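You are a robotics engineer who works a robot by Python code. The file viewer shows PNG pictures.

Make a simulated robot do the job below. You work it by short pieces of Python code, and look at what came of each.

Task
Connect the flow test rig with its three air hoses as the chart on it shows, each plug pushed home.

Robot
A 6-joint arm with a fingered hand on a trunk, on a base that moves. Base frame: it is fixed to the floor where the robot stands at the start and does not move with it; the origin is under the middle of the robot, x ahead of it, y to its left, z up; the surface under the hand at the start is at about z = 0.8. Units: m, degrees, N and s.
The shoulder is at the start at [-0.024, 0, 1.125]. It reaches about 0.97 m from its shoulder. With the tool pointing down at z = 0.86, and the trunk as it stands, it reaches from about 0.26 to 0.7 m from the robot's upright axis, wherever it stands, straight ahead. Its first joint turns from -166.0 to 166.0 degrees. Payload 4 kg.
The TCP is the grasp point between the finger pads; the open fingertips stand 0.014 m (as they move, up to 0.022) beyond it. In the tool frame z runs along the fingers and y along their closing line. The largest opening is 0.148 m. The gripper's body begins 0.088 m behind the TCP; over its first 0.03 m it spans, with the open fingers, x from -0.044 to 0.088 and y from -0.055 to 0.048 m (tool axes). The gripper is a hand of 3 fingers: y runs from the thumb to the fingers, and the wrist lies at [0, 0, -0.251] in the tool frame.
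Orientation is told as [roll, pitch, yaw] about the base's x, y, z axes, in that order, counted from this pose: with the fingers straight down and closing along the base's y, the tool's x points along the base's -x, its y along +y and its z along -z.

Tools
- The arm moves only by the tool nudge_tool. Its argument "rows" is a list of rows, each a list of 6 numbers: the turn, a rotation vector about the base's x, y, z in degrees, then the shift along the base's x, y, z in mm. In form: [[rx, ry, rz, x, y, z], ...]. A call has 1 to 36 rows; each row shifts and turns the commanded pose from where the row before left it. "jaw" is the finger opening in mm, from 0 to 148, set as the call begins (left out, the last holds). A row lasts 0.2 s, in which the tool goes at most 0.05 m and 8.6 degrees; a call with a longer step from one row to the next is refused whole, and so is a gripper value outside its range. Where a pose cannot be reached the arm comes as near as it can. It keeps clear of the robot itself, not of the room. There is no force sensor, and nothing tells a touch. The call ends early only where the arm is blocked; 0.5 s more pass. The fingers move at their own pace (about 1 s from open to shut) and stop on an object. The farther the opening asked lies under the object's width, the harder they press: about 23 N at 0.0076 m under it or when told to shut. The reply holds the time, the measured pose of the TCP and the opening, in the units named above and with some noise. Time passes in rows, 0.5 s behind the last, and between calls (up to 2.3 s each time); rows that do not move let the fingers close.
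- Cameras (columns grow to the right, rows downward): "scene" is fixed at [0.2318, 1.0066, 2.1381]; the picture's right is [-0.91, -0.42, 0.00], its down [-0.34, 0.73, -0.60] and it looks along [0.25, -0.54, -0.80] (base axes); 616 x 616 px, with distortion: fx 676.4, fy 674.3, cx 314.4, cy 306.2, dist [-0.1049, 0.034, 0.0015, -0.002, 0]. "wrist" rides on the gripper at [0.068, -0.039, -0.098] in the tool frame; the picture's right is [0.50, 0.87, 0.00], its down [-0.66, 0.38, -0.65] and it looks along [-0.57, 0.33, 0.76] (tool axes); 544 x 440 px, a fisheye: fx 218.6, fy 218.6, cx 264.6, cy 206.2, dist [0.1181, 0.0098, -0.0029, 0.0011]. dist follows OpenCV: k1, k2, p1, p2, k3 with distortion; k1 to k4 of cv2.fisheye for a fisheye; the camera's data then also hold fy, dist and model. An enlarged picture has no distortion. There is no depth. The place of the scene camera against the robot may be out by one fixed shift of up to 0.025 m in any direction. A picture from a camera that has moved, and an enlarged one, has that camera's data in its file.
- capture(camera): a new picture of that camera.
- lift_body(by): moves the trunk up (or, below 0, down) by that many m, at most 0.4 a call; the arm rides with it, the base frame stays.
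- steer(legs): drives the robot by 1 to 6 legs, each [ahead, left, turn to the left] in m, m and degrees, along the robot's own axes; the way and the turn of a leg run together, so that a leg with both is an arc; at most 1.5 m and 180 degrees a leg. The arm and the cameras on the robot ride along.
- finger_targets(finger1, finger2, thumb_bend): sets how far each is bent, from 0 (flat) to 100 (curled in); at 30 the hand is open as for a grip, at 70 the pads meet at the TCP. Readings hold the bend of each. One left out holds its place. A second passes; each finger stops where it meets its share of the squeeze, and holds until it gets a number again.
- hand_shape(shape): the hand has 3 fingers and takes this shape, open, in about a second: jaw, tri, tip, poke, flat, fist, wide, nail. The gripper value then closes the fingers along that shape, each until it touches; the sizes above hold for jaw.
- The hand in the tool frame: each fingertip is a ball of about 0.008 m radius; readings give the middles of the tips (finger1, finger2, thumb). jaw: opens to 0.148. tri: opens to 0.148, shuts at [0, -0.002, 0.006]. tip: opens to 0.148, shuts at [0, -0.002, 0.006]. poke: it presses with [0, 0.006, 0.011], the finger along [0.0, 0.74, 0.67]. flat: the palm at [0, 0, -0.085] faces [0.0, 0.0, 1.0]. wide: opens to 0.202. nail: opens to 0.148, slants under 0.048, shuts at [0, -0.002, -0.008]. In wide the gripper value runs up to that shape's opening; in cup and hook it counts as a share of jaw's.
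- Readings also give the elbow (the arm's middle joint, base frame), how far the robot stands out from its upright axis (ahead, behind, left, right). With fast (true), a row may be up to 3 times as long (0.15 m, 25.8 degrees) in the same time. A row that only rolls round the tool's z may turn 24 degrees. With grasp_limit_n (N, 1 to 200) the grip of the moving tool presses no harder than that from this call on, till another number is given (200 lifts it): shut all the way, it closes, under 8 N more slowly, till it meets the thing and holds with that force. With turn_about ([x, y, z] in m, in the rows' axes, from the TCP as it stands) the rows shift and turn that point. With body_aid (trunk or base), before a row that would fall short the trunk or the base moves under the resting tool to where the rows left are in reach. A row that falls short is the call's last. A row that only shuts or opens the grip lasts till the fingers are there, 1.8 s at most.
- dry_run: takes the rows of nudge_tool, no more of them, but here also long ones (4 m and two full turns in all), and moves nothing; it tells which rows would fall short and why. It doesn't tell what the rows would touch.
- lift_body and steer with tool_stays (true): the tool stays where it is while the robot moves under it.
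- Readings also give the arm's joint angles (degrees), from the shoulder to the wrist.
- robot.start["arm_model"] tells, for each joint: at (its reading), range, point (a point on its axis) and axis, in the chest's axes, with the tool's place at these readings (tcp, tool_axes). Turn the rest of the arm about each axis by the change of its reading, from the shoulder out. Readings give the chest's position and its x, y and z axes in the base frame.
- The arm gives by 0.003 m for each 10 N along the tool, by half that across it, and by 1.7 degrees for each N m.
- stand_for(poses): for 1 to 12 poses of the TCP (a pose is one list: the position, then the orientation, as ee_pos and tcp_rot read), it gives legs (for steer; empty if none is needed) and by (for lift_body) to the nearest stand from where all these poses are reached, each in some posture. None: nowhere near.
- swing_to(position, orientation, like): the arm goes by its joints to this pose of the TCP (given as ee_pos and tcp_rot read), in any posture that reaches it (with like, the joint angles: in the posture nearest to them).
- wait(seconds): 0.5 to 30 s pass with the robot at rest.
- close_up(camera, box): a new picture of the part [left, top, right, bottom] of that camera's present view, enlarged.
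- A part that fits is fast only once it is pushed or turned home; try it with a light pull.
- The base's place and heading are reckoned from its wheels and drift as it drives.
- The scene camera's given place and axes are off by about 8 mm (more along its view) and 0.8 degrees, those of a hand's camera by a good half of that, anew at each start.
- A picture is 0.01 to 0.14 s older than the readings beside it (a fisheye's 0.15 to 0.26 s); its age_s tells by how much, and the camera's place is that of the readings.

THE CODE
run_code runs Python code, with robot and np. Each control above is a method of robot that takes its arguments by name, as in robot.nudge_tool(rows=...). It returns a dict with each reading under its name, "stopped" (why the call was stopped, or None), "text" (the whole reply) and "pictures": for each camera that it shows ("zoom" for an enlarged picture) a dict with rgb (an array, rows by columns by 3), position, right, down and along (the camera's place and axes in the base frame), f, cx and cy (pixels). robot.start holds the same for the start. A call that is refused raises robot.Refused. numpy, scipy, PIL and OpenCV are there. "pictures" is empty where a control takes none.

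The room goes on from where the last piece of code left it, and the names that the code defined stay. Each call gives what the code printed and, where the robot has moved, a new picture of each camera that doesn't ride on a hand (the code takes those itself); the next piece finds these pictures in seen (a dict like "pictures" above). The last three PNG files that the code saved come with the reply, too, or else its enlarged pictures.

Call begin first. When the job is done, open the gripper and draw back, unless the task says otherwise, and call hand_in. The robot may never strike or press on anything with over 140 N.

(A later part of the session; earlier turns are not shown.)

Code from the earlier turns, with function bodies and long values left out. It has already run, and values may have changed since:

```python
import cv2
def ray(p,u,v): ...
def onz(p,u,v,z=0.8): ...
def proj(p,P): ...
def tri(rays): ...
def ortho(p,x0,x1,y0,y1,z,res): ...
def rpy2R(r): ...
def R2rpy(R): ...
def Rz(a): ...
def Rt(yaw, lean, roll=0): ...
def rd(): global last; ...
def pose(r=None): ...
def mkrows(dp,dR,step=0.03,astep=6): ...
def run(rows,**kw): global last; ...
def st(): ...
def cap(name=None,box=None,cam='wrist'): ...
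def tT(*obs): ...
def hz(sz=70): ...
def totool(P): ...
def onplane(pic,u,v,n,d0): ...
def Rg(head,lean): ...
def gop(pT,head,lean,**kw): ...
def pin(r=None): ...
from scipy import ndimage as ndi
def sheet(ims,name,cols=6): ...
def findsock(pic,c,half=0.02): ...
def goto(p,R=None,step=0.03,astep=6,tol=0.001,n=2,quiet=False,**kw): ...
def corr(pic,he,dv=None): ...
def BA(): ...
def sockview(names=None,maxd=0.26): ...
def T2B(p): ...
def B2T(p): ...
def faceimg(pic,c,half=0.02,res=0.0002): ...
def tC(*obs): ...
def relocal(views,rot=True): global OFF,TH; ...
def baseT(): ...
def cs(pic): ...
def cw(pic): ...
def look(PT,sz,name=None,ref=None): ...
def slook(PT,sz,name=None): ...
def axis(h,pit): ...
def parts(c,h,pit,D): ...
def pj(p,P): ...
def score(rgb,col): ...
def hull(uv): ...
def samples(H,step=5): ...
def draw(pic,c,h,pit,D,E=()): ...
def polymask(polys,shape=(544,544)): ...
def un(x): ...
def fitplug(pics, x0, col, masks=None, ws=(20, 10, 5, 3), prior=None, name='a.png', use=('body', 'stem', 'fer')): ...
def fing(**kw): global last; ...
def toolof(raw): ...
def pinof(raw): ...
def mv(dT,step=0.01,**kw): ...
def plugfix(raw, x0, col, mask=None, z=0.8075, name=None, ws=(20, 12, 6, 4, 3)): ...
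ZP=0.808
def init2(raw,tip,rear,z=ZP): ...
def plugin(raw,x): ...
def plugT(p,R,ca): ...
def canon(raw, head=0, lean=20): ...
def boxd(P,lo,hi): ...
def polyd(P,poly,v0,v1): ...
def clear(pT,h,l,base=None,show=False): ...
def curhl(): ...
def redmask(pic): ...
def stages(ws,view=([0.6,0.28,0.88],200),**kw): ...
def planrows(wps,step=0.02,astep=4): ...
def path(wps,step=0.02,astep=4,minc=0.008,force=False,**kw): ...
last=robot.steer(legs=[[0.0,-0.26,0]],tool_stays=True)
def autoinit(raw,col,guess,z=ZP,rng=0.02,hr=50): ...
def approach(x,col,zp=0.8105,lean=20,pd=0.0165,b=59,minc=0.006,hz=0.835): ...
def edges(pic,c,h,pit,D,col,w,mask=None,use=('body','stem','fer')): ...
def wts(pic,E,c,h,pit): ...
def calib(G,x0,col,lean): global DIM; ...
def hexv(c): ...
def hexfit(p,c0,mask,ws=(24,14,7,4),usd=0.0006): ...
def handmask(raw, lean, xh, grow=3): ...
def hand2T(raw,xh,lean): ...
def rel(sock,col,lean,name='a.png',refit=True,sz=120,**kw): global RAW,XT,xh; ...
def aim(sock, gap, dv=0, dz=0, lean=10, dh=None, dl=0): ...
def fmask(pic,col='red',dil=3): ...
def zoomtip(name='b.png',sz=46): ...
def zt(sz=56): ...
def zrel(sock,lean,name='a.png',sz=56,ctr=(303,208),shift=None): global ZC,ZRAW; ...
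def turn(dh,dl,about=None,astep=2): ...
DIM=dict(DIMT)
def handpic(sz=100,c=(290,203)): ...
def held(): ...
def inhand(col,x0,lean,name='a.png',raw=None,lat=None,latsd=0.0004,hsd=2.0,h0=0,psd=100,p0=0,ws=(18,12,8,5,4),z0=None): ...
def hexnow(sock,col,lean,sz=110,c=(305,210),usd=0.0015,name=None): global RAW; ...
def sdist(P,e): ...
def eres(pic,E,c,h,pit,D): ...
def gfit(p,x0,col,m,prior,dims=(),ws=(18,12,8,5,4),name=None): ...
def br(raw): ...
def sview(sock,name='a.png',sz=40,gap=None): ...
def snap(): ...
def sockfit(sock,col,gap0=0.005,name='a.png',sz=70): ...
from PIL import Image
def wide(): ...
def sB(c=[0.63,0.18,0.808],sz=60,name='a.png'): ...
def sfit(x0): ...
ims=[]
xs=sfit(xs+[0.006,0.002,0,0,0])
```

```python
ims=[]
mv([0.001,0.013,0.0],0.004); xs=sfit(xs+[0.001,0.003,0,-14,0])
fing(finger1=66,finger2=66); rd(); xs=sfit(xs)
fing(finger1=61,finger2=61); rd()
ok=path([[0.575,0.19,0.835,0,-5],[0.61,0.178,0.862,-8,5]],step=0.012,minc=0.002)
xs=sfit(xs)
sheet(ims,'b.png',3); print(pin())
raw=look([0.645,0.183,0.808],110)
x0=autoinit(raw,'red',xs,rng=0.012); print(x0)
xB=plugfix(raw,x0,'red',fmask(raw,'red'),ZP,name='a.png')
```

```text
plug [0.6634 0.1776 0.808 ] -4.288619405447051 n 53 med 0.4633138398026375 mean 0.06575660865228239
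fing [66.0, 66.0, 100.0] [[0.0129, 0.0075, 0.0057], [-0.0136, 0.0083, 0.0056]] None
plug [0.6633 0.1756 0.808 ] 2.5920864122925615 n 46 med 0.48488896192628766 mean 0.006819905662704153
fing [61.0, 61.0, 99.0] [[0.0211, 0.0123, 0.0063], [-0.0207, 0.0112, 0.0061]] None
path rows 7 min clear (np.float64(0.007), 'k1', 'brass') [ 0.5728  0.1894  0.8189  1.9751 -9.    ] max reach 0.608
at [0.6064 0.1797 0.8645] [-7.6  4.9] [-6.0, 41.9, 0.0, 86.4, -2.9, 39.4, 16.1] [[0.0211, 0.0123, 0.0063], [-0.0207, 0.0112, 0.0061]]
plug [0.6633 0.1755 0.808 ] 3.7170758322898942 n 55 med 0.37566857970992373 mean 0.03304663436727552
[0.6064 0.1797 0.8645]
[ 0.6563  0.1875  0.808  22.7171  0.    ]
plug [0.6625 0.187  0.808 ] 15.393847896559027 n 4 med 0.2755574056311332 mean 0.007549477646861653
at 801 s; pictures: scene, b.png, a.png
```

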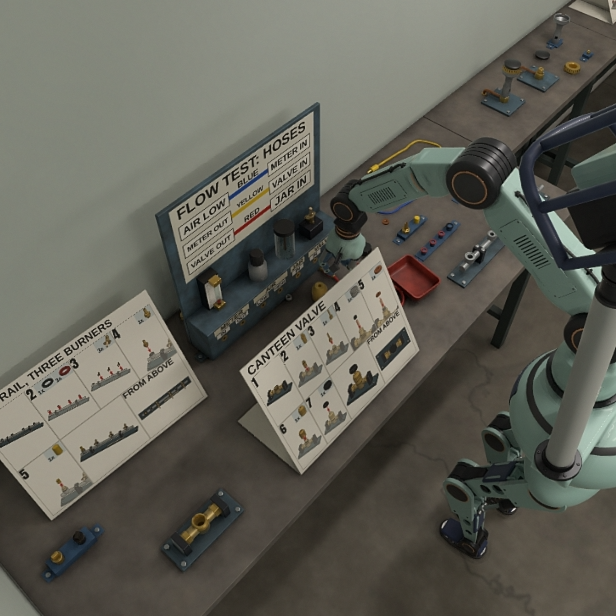

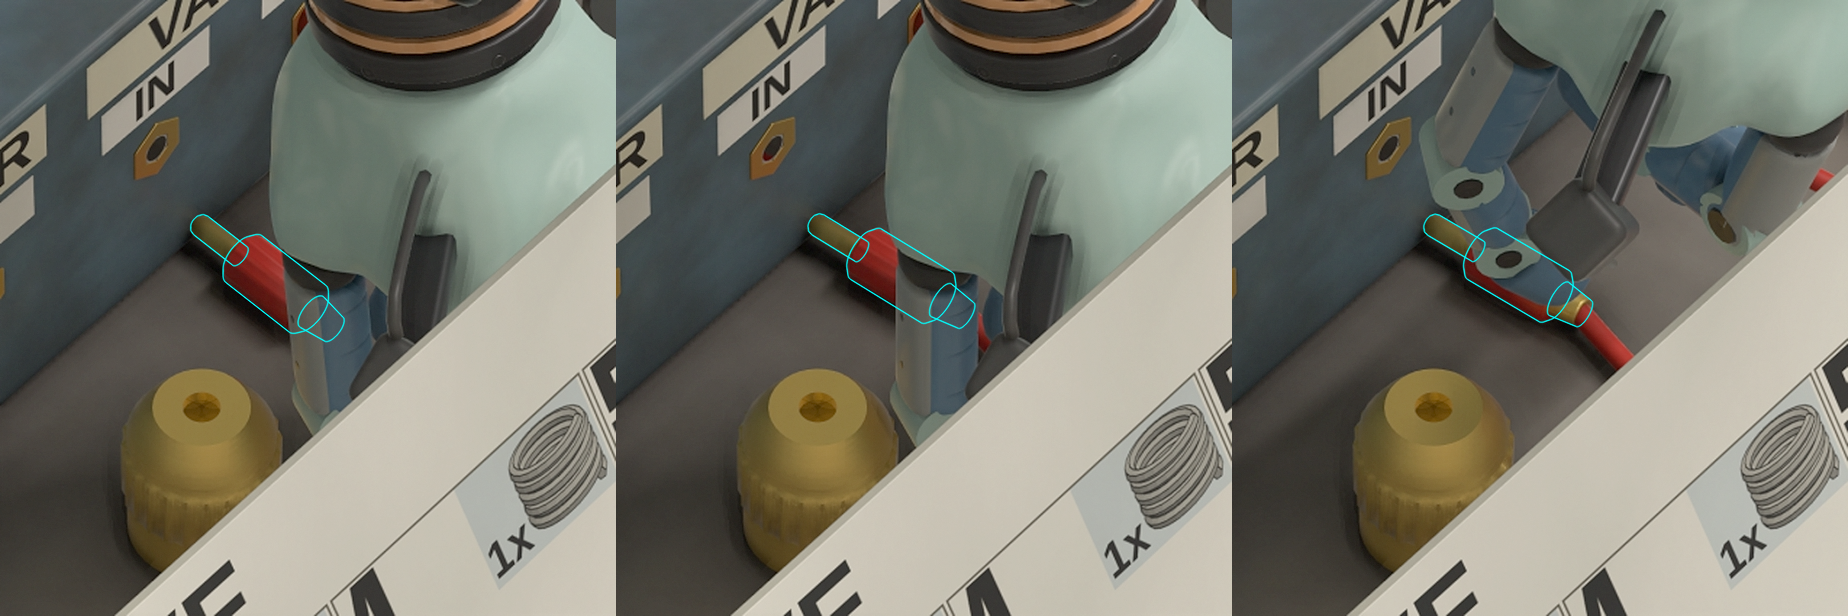

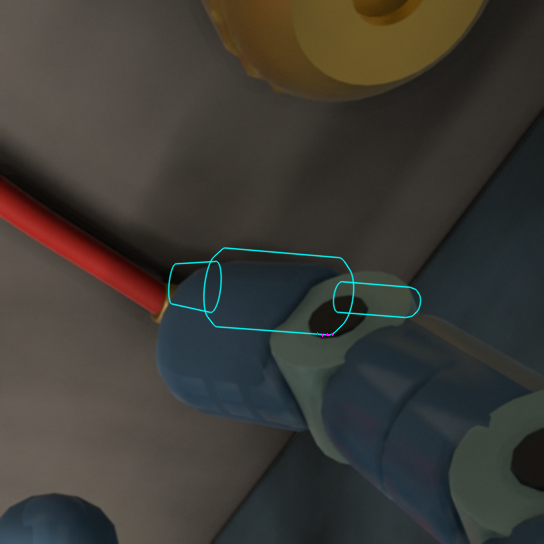

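```python
def hosepts(col,us,z=0.8038,vr=(0.15,0.23),raw=None):
    raw=raw or cap(); p=cw(raw); sc=score(raw['rgb'],col); out=[]
    for u in us:
        vs=np.arange(vr[0],vr[1],0.0005); uv=pj(p,np.array([T2B([u,v,z]) for v in vs]))
        s=ndi.map_coordinates(sc,[uv[:,1],uv[:,0]],order=1); m=s>0.6*s.max(); out.append([u,(vs[m]*s[m]).sum()/s[m].sum(),s.max(),m.sum()])
    return np.array(out)
H=hosepts('red',[0.55,0.56,0.57,0.58,0.59,0.6]); print(H)
```

```text
[[ 0.55    0.1881  0.3713 11.    ]
 [ 0.56    0.1863  0.4008 12.    ]
 [ 0.57    0.1853  0.3997 12.    ]
 [ 0.58    0.184   0.4025 11.    ]
 [ 0.59    0.1818  0.4202 12.    ]
 [ 0.6     0.1792  0.4166 12.    ]]
at 801 s; pictures: none, as the robot has not moved
```

```python
fing(finger1=62,finger2=62)
ok=path([[0.571,0.185,0.85,-8,-3],[0.571,0.1855,0.82,-8,-3]],step=0.012,minc=0.004)
ims=[]
gop([0.571,0.1858,0.816],-8,-3,step=0.004)
gop([0.571,0.1858,0.8112],-8,-3,step=0.003,n=1); print(pin(),pinof(handpic()))
fing(finger1=71,finger2=71); rd()
if held() and abs(last['fingertips'][0][0]+last['fingertips'][1][0])<0.004:
    xs=sfit(xs)
    path([[0.572,0.194,0.812,-3,-3]],step=0.003,astep=2,minc=0.002); xs=sfit(xs+[0,0.003,0,-14,0])
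    path([[0.575,0.201,0.812,2,-3]],step=0.003,astep=2,minc=0.002); xs=sfit(xs+[0.001,0.003,0,-12,0])
sheet(ims,'a.png',3)
```

```text
fing [62.0, 62.0, 100.0] [[0.0203, 0.0112, 0.0055], [-0.0203, 0.0105, 0.0059]] None
path rows 7 min clear (np.float64(0.01), 'k1', 'brass') [ 0.571   0.1855  0.82   -8.     -3.    ] max reach 0.578
at [0.5756 0.1841 0.8189] [-8.1 -2.9] [-6.0, 46.6, 0.0, 85.4, -0.2, 43.3, 14.6] [[0.0203, 0.0112, 0.0055], [-0.0203, 0.0105, 0.0059]]
[0.5704 0.1844 0.8115] [0.5716 0.1844 0.812 ]
fing [69.0, 69.0, 100.0] [[0.0089, 0.0042, 0.0063], [-0.0079, 0.0032, 0.0057]] None
plug [0.6619 0.1755 0.808 ] 0.9932909226678394 n 66 med 0.5634560151588524 mean -0.15927868075441826
path rows 4 min clear (np.float64(0.004), 'k1', 'brass') [ 0.5709  0.1868  0.8117 -6.553  -2.925 ] max reach 0.581
at [0.5723 0.1926 0.8131] [-3.2 -2.9] [-7.0, 47.1, 0.0, 85.6, -0.7, 42.6, 11.1] [[0.0089, 0.0042, 0.0063], [-0.0079, 0.0032, 0.0057]]
plug [0.6619 0.1762 0.808 ] -17.68132779127464 n 59 med 0.6394956386271176 mean 0.2713480350536529
path rows 3 min clear (np.float64(0.005), 'k1', 'brass') [ 0.5732  0.1954  0.8127 -1.4916 -2.9333] max reach 0.585
at [0.5765 0.2039 0.811 ] [ 1.8 -3.1] [-7.8, 47.9, 0.0, 84.2, -0.8, 43.4, 6.6] [[0.0089, 0.0042, 0.0063], [-0.0079, 0.0032, 0.0057]]
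plug [0.6598 0.1779 0.808 ] -38.58089092915691 n 51 med 0.9503856362784973 mean 0.12231877411531702
at 813 s; pictures: scene, a.png
```

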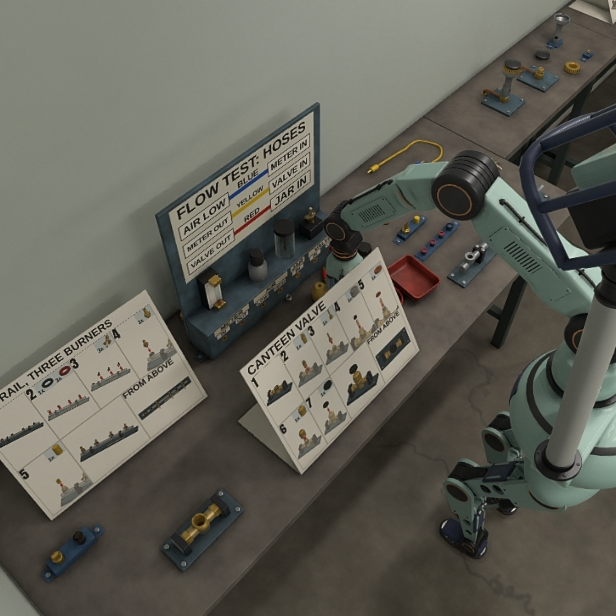

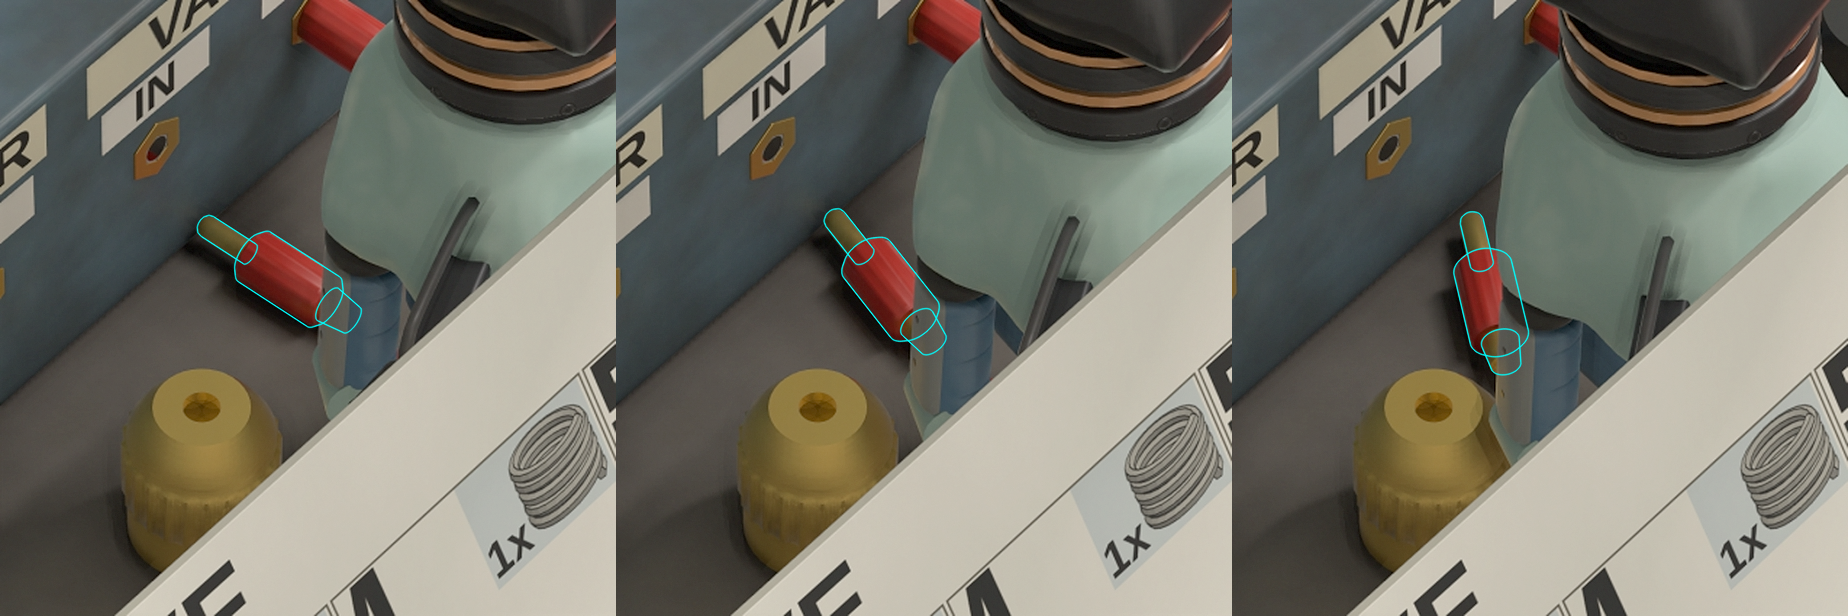

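```python
ims=[]
path([[0.560,0.207,0.812,2,-7]],step=0.004,astep=2,minc=0.002); xs=sfit(xs+[-0.011,0.008,0,14,0])
path([[0.548,0.207,0.812,2,-9]],step=0.004,astep=2,minc=0.002); xs=sfit(xs+[-0.011,0.004,0,10,0])
sheet(ims,'a.png',3)
```

```text
path rows 5 min clear (np.float64(0.005), 'k1', 'brass') [ 0.5732  0.2045  0.8112  1.8101 -3.88  ] max reach 0.589
at [0.5601 0.2061 0.8133] [ 2.  -7.2] [-8.3, 48.2, 0.0, 83.5, -0.8, 47.9, 7.2] [[0.0089, 0.0042, 0.0063], [-0.0079, 0.0032, 0.0057]]
plug [0.6461 0.187  0.808 ] -30.850348125980613 n 57 med 0.893354921240757 mean -0.19452505653034663
path rows 4 min clear (np.float64(0.011), 'kt', 'easel') [ 0.548  0.207  0.812  2.    -9.   ] max reach 0.589
at [0.5463 0.2065 0.8107] [ 2.  -9.1] [-8.3, 48.0, 0.0, 84.7, 0.0, 48.7, 6.5] [[0.0089, 0.0042, 0.0063], [-0.0079, 0.0032, 0.0057]]
plug [0.6344 0.194  0.808 ] -25.91931154256892 n 51 med 0.656285327860445 mean -0.0859575447624657
at 817 s; pictures: scene, a.png
```

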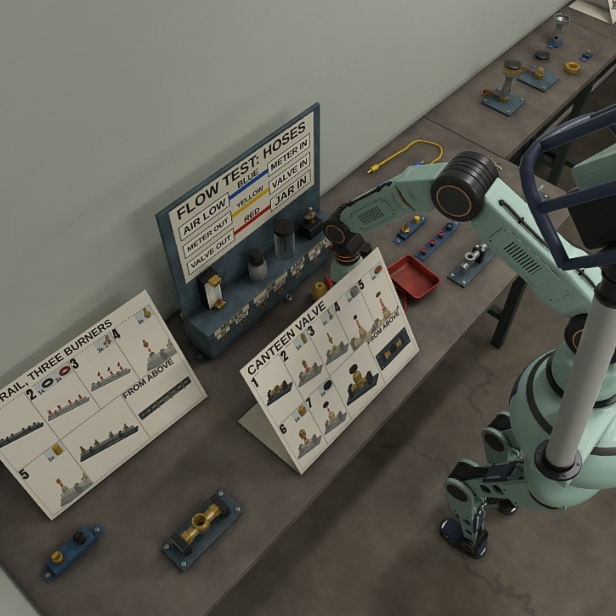

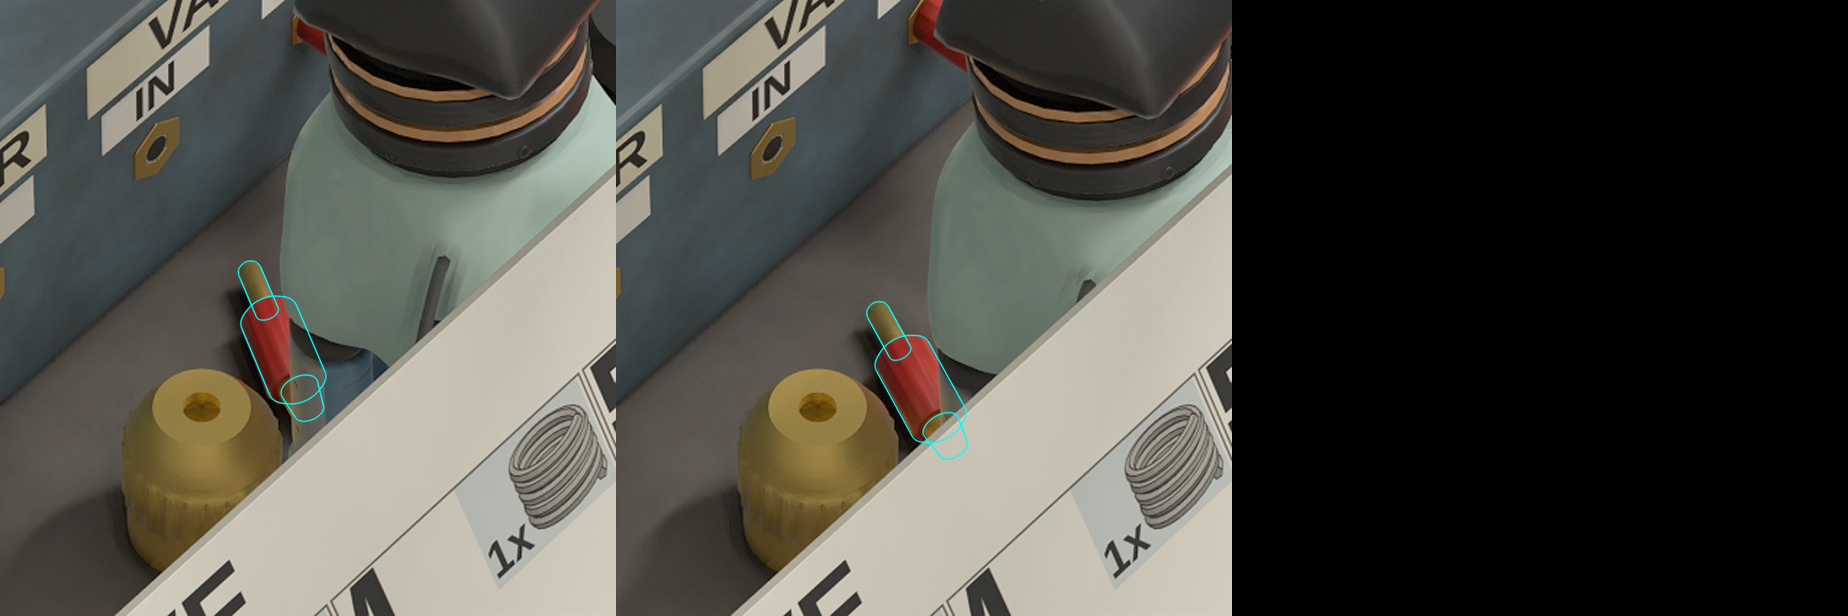

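```python
ims=[]
mv([0.003,-0.012,0.0005],0.004); xs=sfit(xs+[0.005,-0.001,0,20,0])
for i in range(5):
    gap=0.6793-(xs[0]+0.0161*np.cos(np.radians(xs[3])))
    if gap<0.0012: break
    s=min(0.008,gap); dv=np.clip(np.radians(xs[3]-2)*0.03+s*np.radians(xs[3]),-0.007,0.007)
    mv([s,dv,0],0.004); xs=sfit(xs+[s,0,0,-0.6*xs[3],0]); print(pin())
sheet([cv2.resize(i,(450,450)) for i in ims],'a.png',3)
```

```text
plug [0.6401 0.1913 0.808 ] -12.87470646389958 n 73 med 0.45934736266684695 mean 0.04781499373787007
plug [0.6489 0.1903 0.808 ] 9.525051939058063 n 76 med 0.5278335319633385 mean -0.2582447015111992
[0.558  0.1881 0.8111]
plug [0.6569 0.192  0.808 ] 9.384195642441416 n 66 med 0.32640278169606063 mean -0.29590469450922685
[0.5661 0.1929 0.8114]
plug [0.6633 0.1931 0.808 ] -2.2345047706216485 n 67 med 0.3201500623523543 mean -0.17217698444831692
[0.5732 0.1986 0.8111]
at 824 s; pictures: scene, a.png
```

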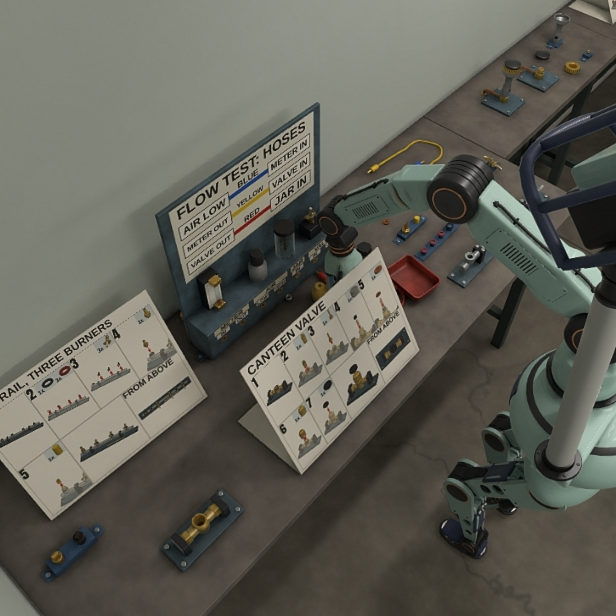

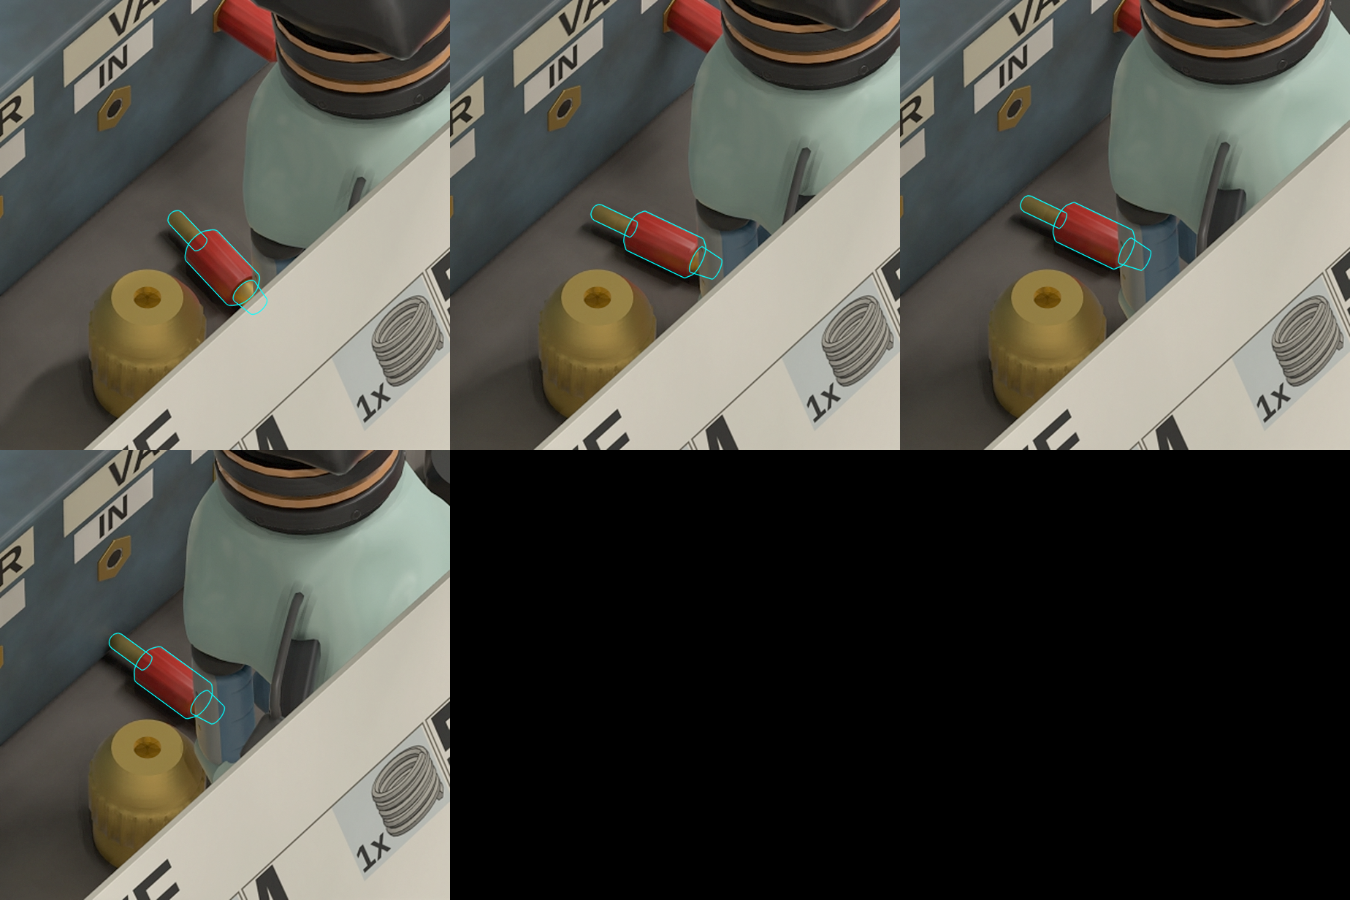

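```python
ims=[]
fing(finger1=66,finger2=66); rd()
fing(finger1=63,finger2=63)
ok=path([[0.575,0.198,0.835,0,-3],[0.615,0.196,0.85,-2,6]],step=0.012,minc=0.002)
xs=sfit(xs)
fing(finger1=61,finger2=61)
pt=xs[:3]-0.0275*axis(xs[3],0); print(pt)
clear([pt[0],pt[1],0.8108],xs[3],8,show=True)
ok=path([[pt[0],pt[1],0.845,xs[3],8],[pt[0],pt[1],0.822,xs[3],8]],step=0.008,minc=0.002)
G=look(pt+0.01*axis(xs[3],0),90); xB=plugfix(G,xs,'red',fmask(G,'red'),ZP,name='a.png'); print(pinof(G),pin())
```

```text
fing [66.0, 66.0, 100.0] [[0.0122, 0.0077, 0.0057], [-0.0125, 0.0078, 0.0059]] None
fing [63.0, 63.0, 100.0] [[0.0184, 0.0111, 0.0063], [-0.0183, 0.0114, 0.0058]] None
path rows 7 min clear (np.float64(0.008), 'k1', 'brass') [ 0.5738  0.1984  0.819   1.3084 -7.0667] max reach 0.601
at [0.6135 0.1953 0.8505] [-1.6  6.2] [-7.3, 43.6, 0.0, 85.7, -3.2, 37.0, 11.5] [[0.0184, 0.0111, 0.0063], [-0.0183, 0.0114, 0.0058]]
plug [0.6655 0.1919 0.808 ] 2.309938159563061 n 8 med 1.0425593019170805 mean 0.21451092812832867
fing [61.0, 61.0, 100.0] [[0.0208, 0.0116, 0.0058], [-0.0211, 0.0124, 0.0058]] None
[0.638  0.1908 0.808 ]
reach 0.598 [(np.float64(0.002), 'k1', 'brass'), (np.float64(0.017), 'palm', 'block'), (np.float64(0.018), 'tt', 'block')]
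path rows 7 min clear (np.float64(0.013), 'k1', 'brass') [0.638  0.1908 0.822  2.3099 8.    ] max reach 0.597
at [0.6383 0.1901 0.8222] [2.5 7.9] [-6.2, 48.6, 0.0, 81.1, -2.2, 35.0, 5.7] [[0.0208, 0.0116, 0.0058], [-0.0211, 0.0124, 0.0058]]
plug [0.6624 0.1944 0.808 ] -1.1131086488880573 n 99 med 0.47140059021504044 mean 0.18109497563859847
[0.638  0.1921 0.8224] [0.6383 0.1901 0.8222]
at 832 s; pictures: scene, a.png
```

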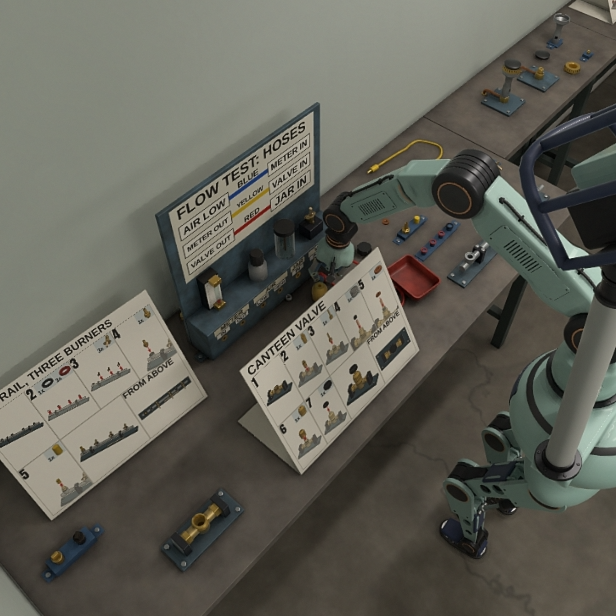

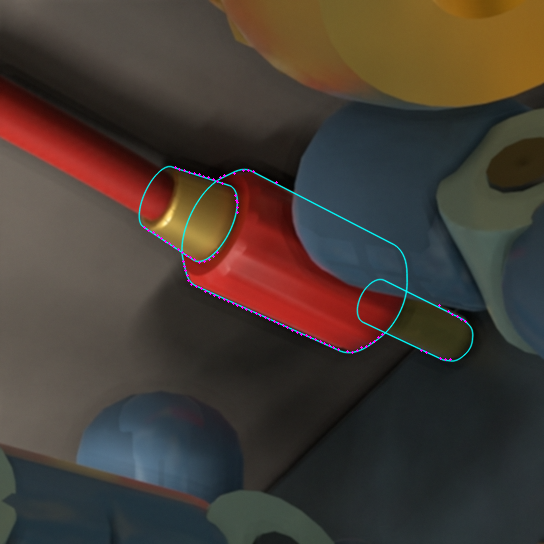

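```python
turn(xB[3]-curhl()[0],0)
G=look(pt+0.01*axis(xB[3],0),90); xB=plugfix(G,xB,'red',fmask(G,'red'),ZP); 
d=xB[:3]-0.028*axis(xB[3],0)-pinof(G); d[2]=0.814-0.5*(pinof(G)[2]+pin()[2]); print(d)
mv(d,0.004)
G=look(pt+0.01*axis(xB[3],0),90); xB=plugfix(G,xB,'red',fmask(G,'red'),ZP); 
d=xB[:3]-0.028*axis(xB[3],0)-pinof(G); d[2]=0.8106-0.5*(pinof(G)[2]+pin()[2]); print(d)
mv(d,0.003)
ims=[]; snap()
G=look(pt+0.01*axis(xB[3],0),90); xB=plugfix(G,xB,'red',fmask(G,'red'),ZP); print('res',xB[:3]-0.028*axis(xB[3],0)-pinof(G))
sheet(ims,'a.png',3)
```

```text
plug [0.6618 0.1933 0.808 ] -0.49112464943217937 n 102 med 0.5655258771770661 mean 0.030465152319460558
[-0.0041  0.0026 -0.0078]
plug [0.6634 0.192  0.808 ] -0.768877350261207 n 126 med 0.8417338409978755 mean -0.031619638281561016
[ 0.001   0.0004 -0.0036]
[0.6346 0.1937 0.8097] [-1.2  7.8] [[0.0208, 0.0116, 0.0058], [-0.0211, 0.0124, 0.0058]]
plug [0.6624 0.1926 0.808 ] -0.568596925124102 n 146 med 0.7220792873978823 mean 0.19550349750812818
res [-0.0007 -0.0003 -0.0023]
at 836 s; pictures: scene, a.png
```

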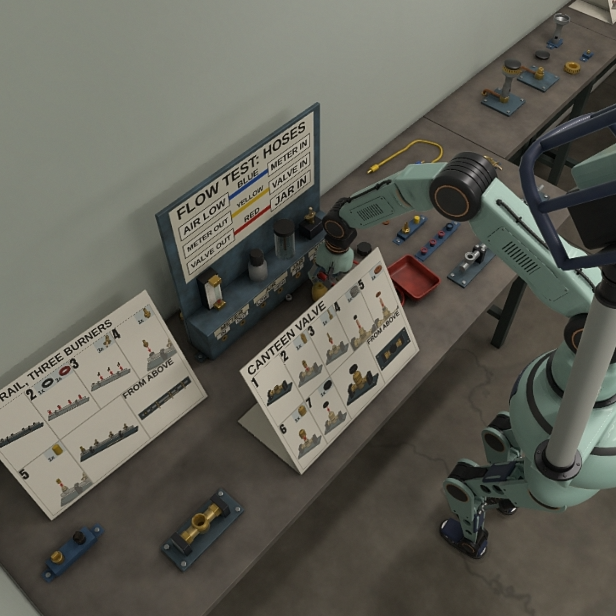

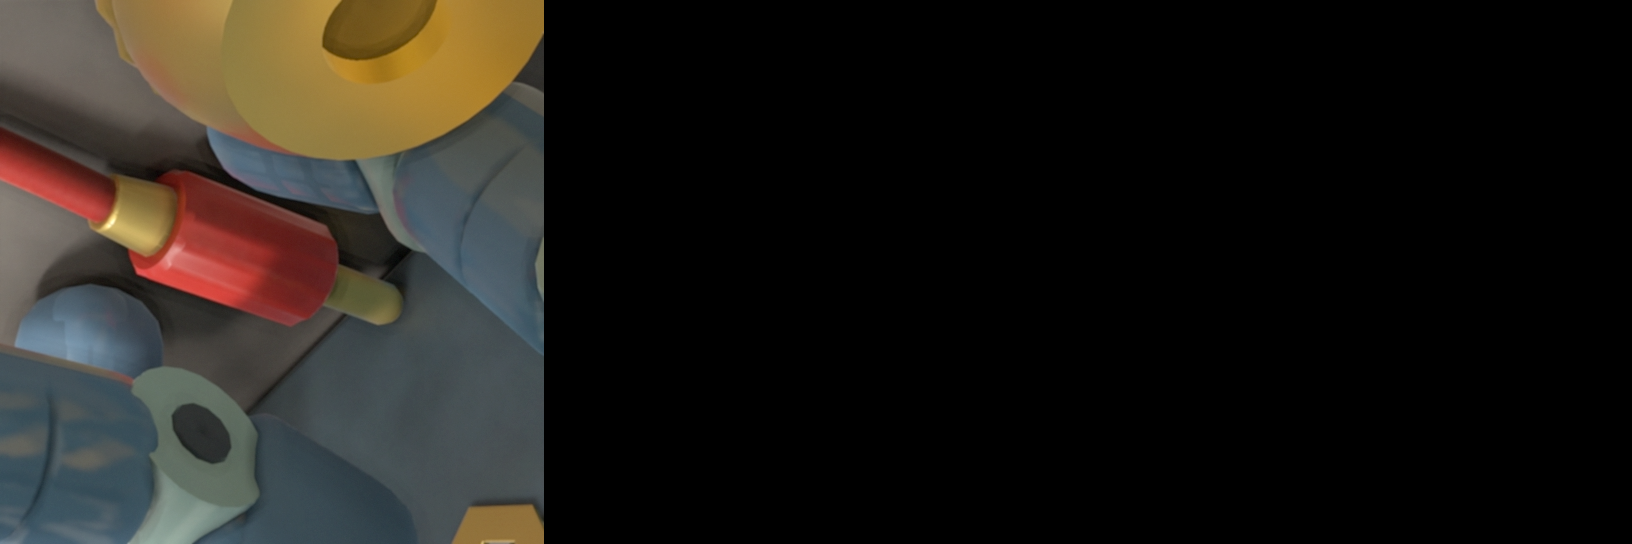

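```python
ims=[]
fing(finger1=64.5,finger2=64.5); snap()
fing(finger1=69.5,finger2=69.5); rd(); snap()
mv([-0.002,0,0.006],0.003); snap()
mv([-0.002,0,0.014],0.004); snap()
Z=slook([0.645,0.195,0.825],50); ims.append(cv2.resize(br(Z),(544,544)))
sheet(ims,'a.png',3)
```

```text
fing [64.0, 64.0, 100.0] [[0.016, 0.0083, 0.0051], [-0.0161, 0.0106, 0.0063]] None
[0.6346 0.1937 0.8097] [-1.2  7.8] [[0.016, 0.0083, 0.0051], [-0.0161, 0.0106, 0.0063]]
fing [68.0, 67.0, 100.0] [[0.0089, 0.0042, 0.0074], [-0.0113, 0.0062, 0.0068]] None
[0.6338 0.1934 0.8095] [-1.3  7.8] [[0.0111, 0.0061, 0.0063], [-0.0091, 0.0064, 0.005]]
[0.6326 0.1929 0.8163] [-1.2  7.8] [[0.0064, 0.0023, 0.0054], [-0.0088, 0.006, 0.0066]]
[0.6315 0.1934 0.8304] [-1.2  7.8] [[0.0074, 0.0051, 0.0058], [-0.0088, 0.0066, 0.0059]]
at 842 s; pictures: scene, a.png
```

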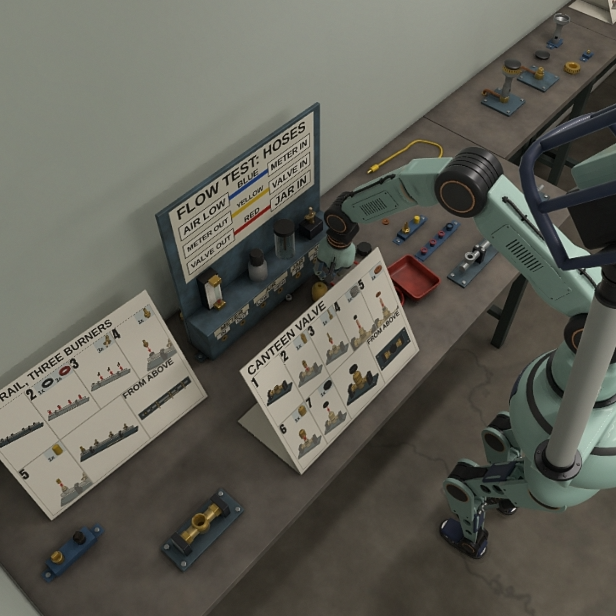

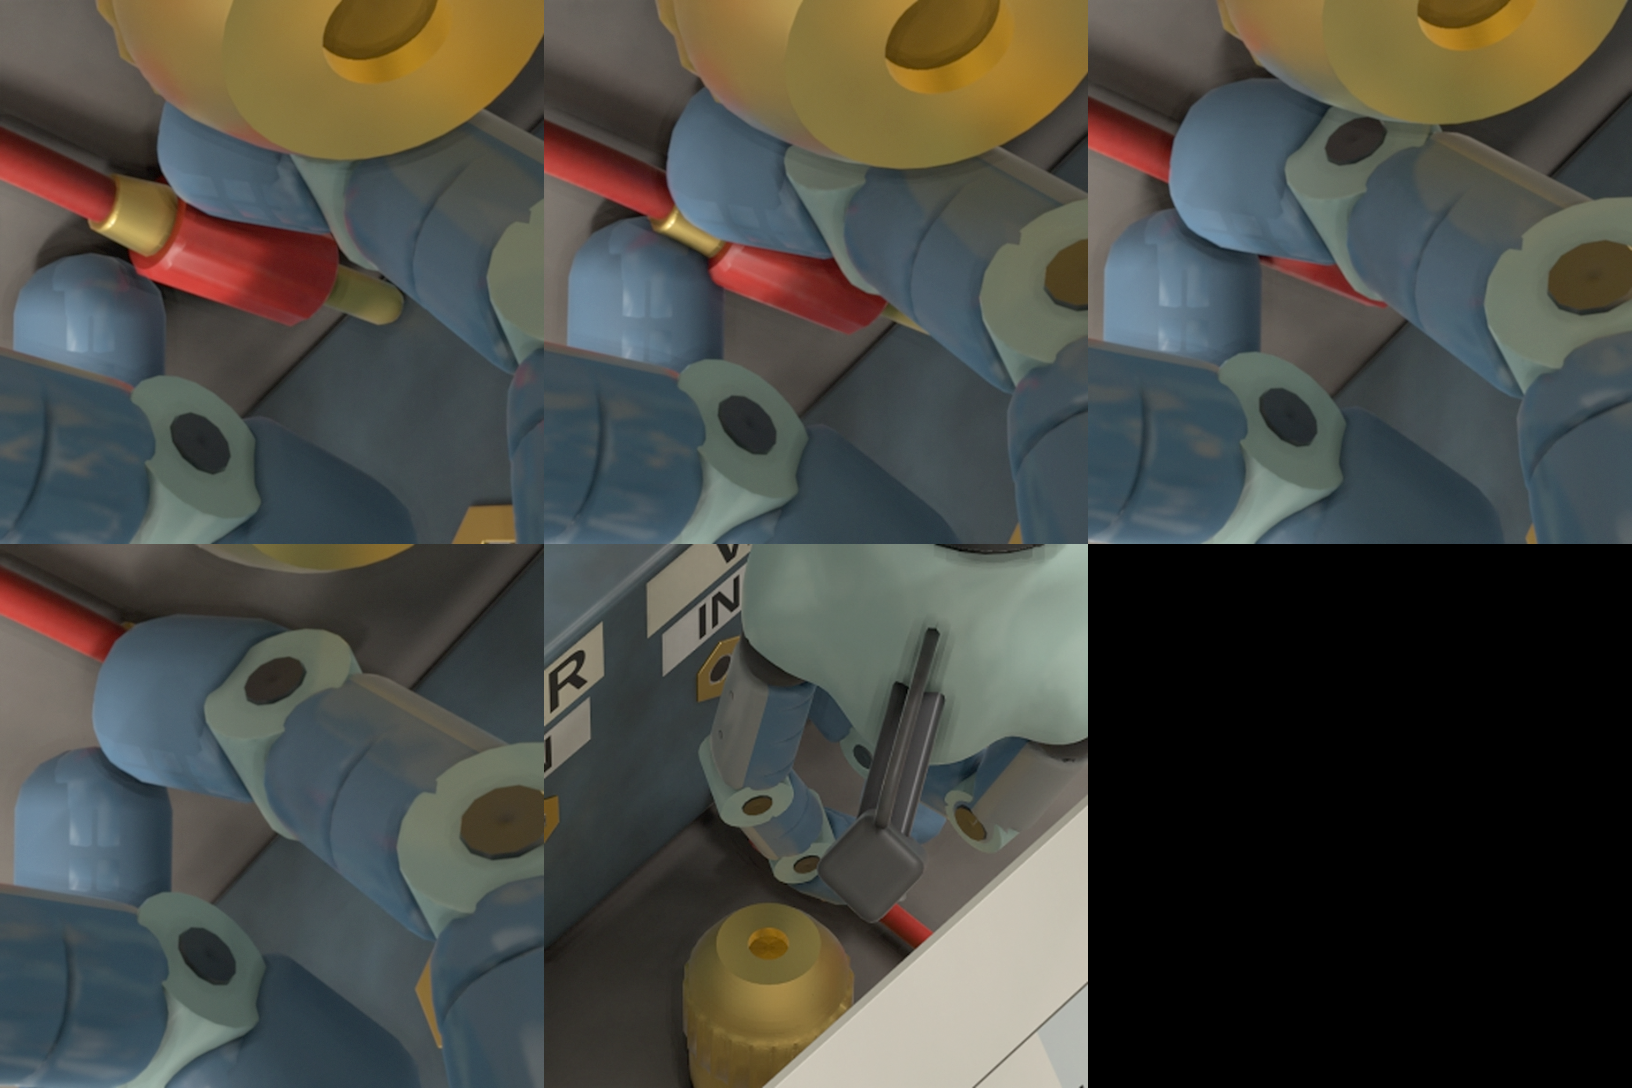

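```python
fing(finger1=60,finger2=60)
ok=path([[0.643,0.193,0.83,-1,13],[0.643,0.193,0.821,-1,13]],step=0.006,minc=0.002)
G=look([0.648,0.193,0.808],90); x0=autoinit(G,'red',xB,rng=0.01,hr=21); xB=plugfix(G,x0,'red',fmask(G,'red'),ZP,name='a.png'); print(pinof(G),pin())
```

```text
fing [60.0, 60.0, 99.0] [[0.023, 0.0128, 0.0061], [-0.0233, 0.0122, 0.0063]] None
path rows 4 min clear (np.float64(0.013), 'k1', 'brass') [ 0.643  0.193  0.821 -1.    13.   ] max reach 0.586
at [0.643  0.1926 0.821 ] [-1.3 13. ] [-7.1, 47.3, 0.0, 85.4, -6.4, 27.0, 13.7] [[0.023, 0.0128, 0.0061], [-0.0233, 0.0122, 0.0063]]
plug [0.6634 0.1919 0.808 ] -3.1828456493587365 n 118 med 0.7540457930456199 mean 0.37323890470576093
[0.6445 0.1915 0.82  ] [0.643  0.1926 0.821 ]
at 845 s; pictures: scene, a.png
```

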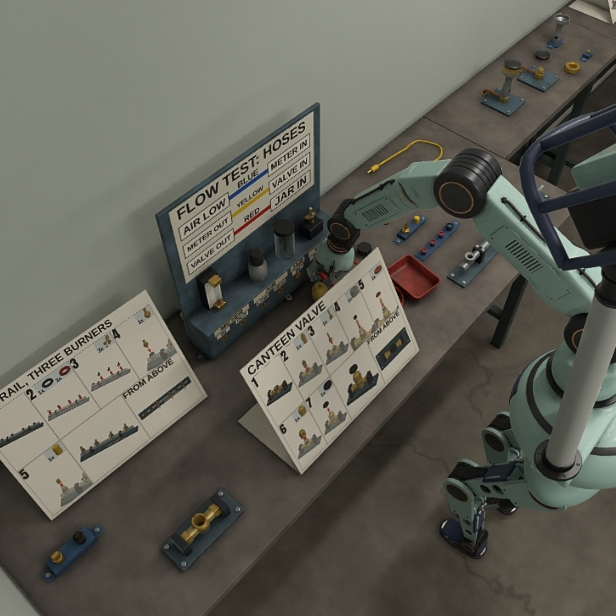

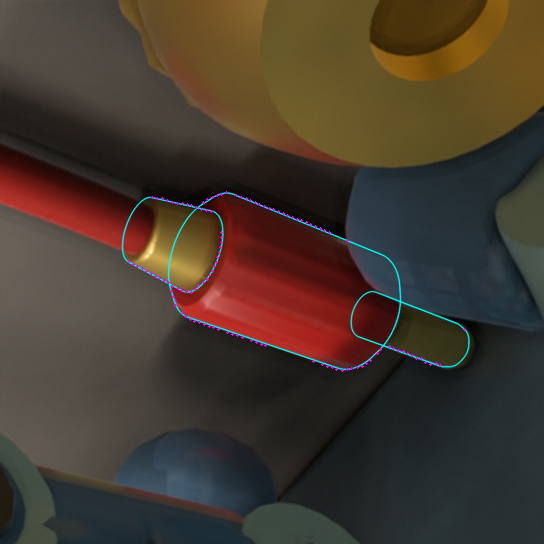

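```python
fing(finger1=61,finger2=61)
turn(xB[3]-curhl()[0],0)
PD=0.018
G=look([0.648,0.193,0.808],90); xB=plugfix(G,xB,'red',fmask(G,'red'),ZP); 
d=xB[:3]-PD*axis(xB[3],0)-pinof(G); d[2]=0.814-0.5*(pinof(G)[2]+pin()[2]); print(d)
mv(d,0.004)
G=look([0.648,0.193,0.808],90); xB=plugfix(G,xB,'red',fmask(G,'red'),ZP); 
d=xB[:3]-PD*axis(xB[3],0)-pinof(G); d[2]=0.8111-0.5*(pinof(G)[2]+pin()[2]); print(d)
mv(d,0.003)
ims=[]; snap()
fing(finger1=68,finger2=68); rd(); snap()
mv([-0.002,0,0.006],0.003); snap()
mv([-0.003,0,0.014],0.004); snap()
sheet(ims,'a.png',2)
```

```text
fing [61.0, 61.0, 99.0] [[0.0226, 0.0114, 0.0055], [-0.0212, 0.0121, 0.0062]] None
plug [0.6627 0.1928 0.808 ] -3.71384227238359 n 92 med 0.5665718558232271 mean 0.3616178651679086
[ 0.0027  0.001  -0.0062]
plug [0.6636 0.1917 0.808 ] -3.435555876826257 n 81 med 0.5939256730978855 mean -0.016116755147318328
[ 0.0001 -0.0007 -0.0034]
[0.6433 0.1947 0.811 ] [-2.6 13.1] [[0.0226, 0.0114, 0.0055], [-0.0212, 0.0121, 0.0062]]
fing [67.0, 66.0, 100.0] [[0.0115, 0.0039, 0.0071], [-0.0132, 0.0051, 0.0073]] None
[0.6447 0.1939 0.8112] [-2.8 13. ] [[0.0118, 0.0119, 0.0059], [-0.0117, 0.0068, 0.0072]]
[0.6413 0.194  0.8167] [-2.7 13. ] [[0.0118, 0.0119, 0.0059], [-0.0121, 0.0081, 0.0071]]
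[0.6384 0.193  0.8316] [-2.7 13. ] [[0.0118, 0.0119, 0.0059], [-0.0121, 0.0081, 0.0071]]
at 854 s; pictures: scene, a.png
```

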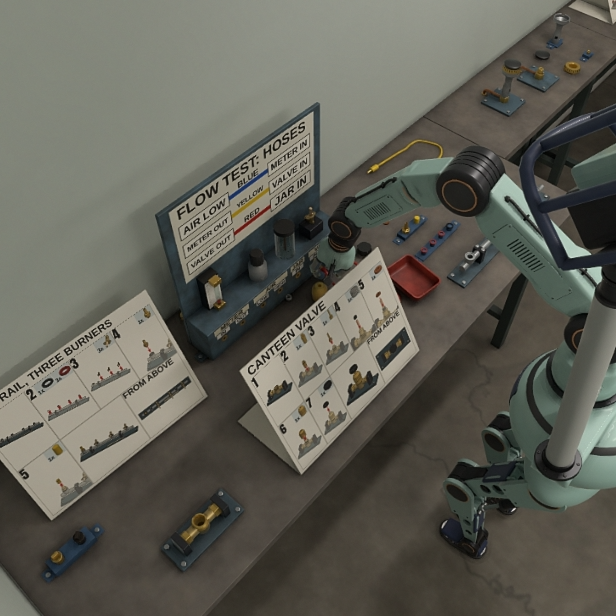

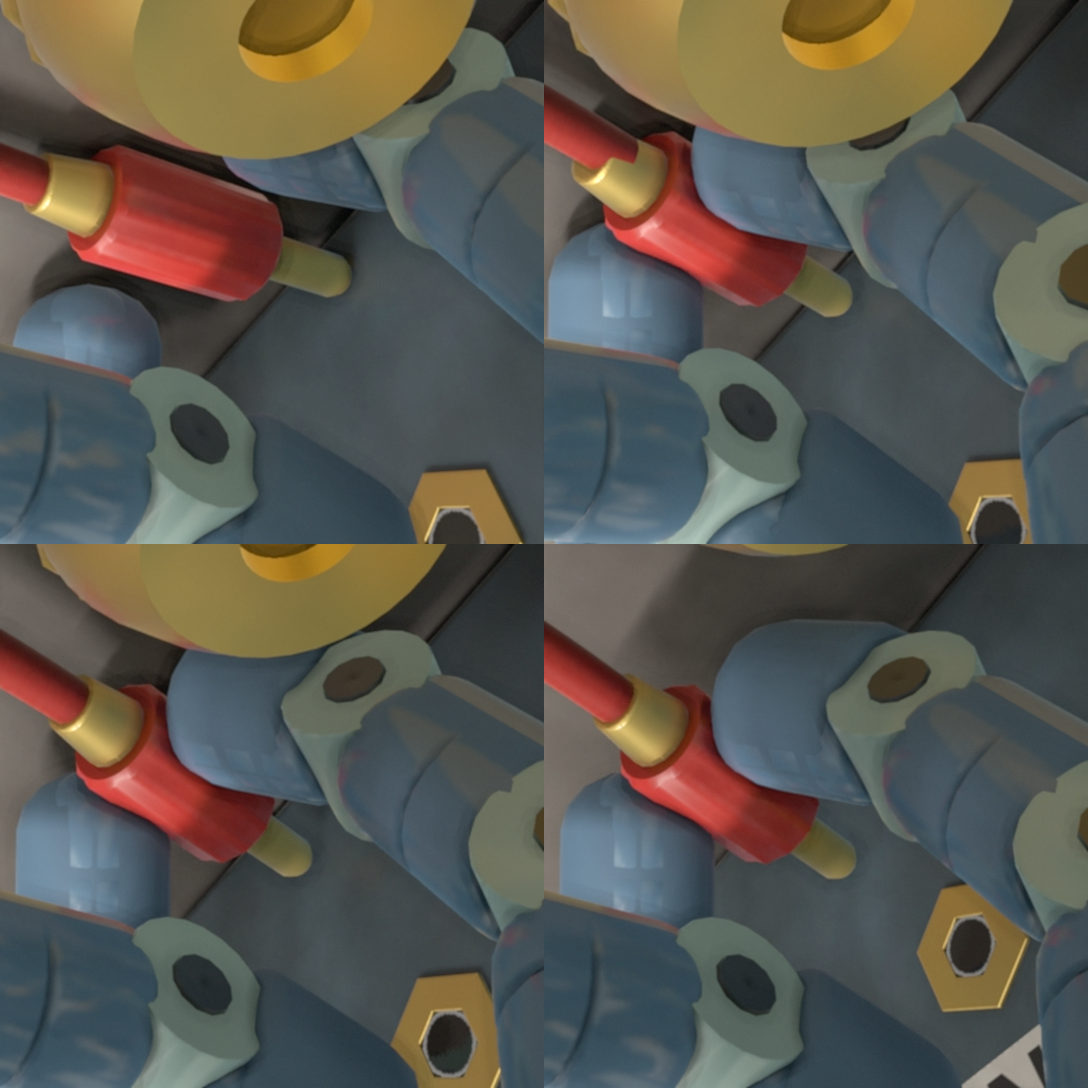

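```python
xh,raw=inhand('red',np.array([0.016,-0.005,-0.002,-18,-5]),13,hsd=30,latsd=0.001)
```

```text
inhand c [21.2 -7.  -4.2] h,p [-15.7   3.5] tip [ 36.7 -11.4  -3.2] {'body': 14, 'stem': 27, 'fer': 18} pri [ 0.2 -0.5  0. ]
at 854 s; pictures: a.png
```

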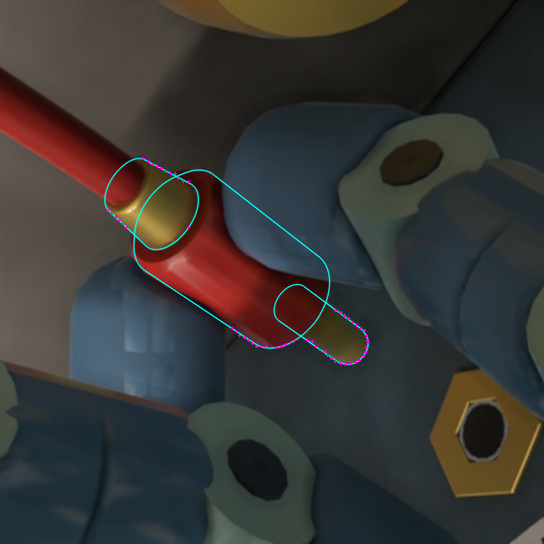

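```python
xh,raw=inhand('red',np.array([0.020,-0.005,-0.003,-13,-2]),13,hsd=30,latsd=0.001,z0=-0.003,raw=raw,name='b.png')
ok=path([[0.632,0.196,0.85,0,13],[0.632,0.205,0.868,5,13]],step=0.006,astep=2,minc=0.002)
xh,raw=inhand('red',xh,13,hsd=30,latsd=0.001,z0=-0.003,name='a.png')
Z=slook(pin()+[0.015,0,0],45); xt=hand2T(raw,xh,13); print(xt)
Image.fromarray(np.hstack([br(Z),draw(dict(cs(Z),rgb=br(Z)),xt[:3],xt[3],xt[4],DIM)])).save('s.png')
```

```text
inhand c [20.4 -6.2 -2.9] h,p [-17.    0.9] tip [ 35.8 -10.9  -2.7] {'body': 9, 'stem': 26, 'fer': 16} pri [ 1.4 -0.6  0.  -0.3]
path rows 8 min clear (np.float64(0.024), 'tt', 'block') [ 0.6368  0.1937  0.8362 -2.053  13.    ] max reach 0.574
at [0.6326 0.2057 0.868 ] [ 4.5 13.1] [-7.9, 41.2, 0.0, 88.8, -4.0, 29.3, 6.7] [[0.0116, 0.0131, 0.0064], [-0.0121, 0.0081, 0.0071]]
inhand c [20.8 -6.5 -2.9] h,p [-17.2   1.9] tip [ 36.2 -11.3  -2.4] {'body': 8, 'stem': 21, 'fer': 19} pri [ 1.3 -0.6  0.  -0.8]
[  0.6544   0.2004   0.8643 -12.7631   2.2083]
at 857 s; pictures: scene, b.png, a.png, s.png
```

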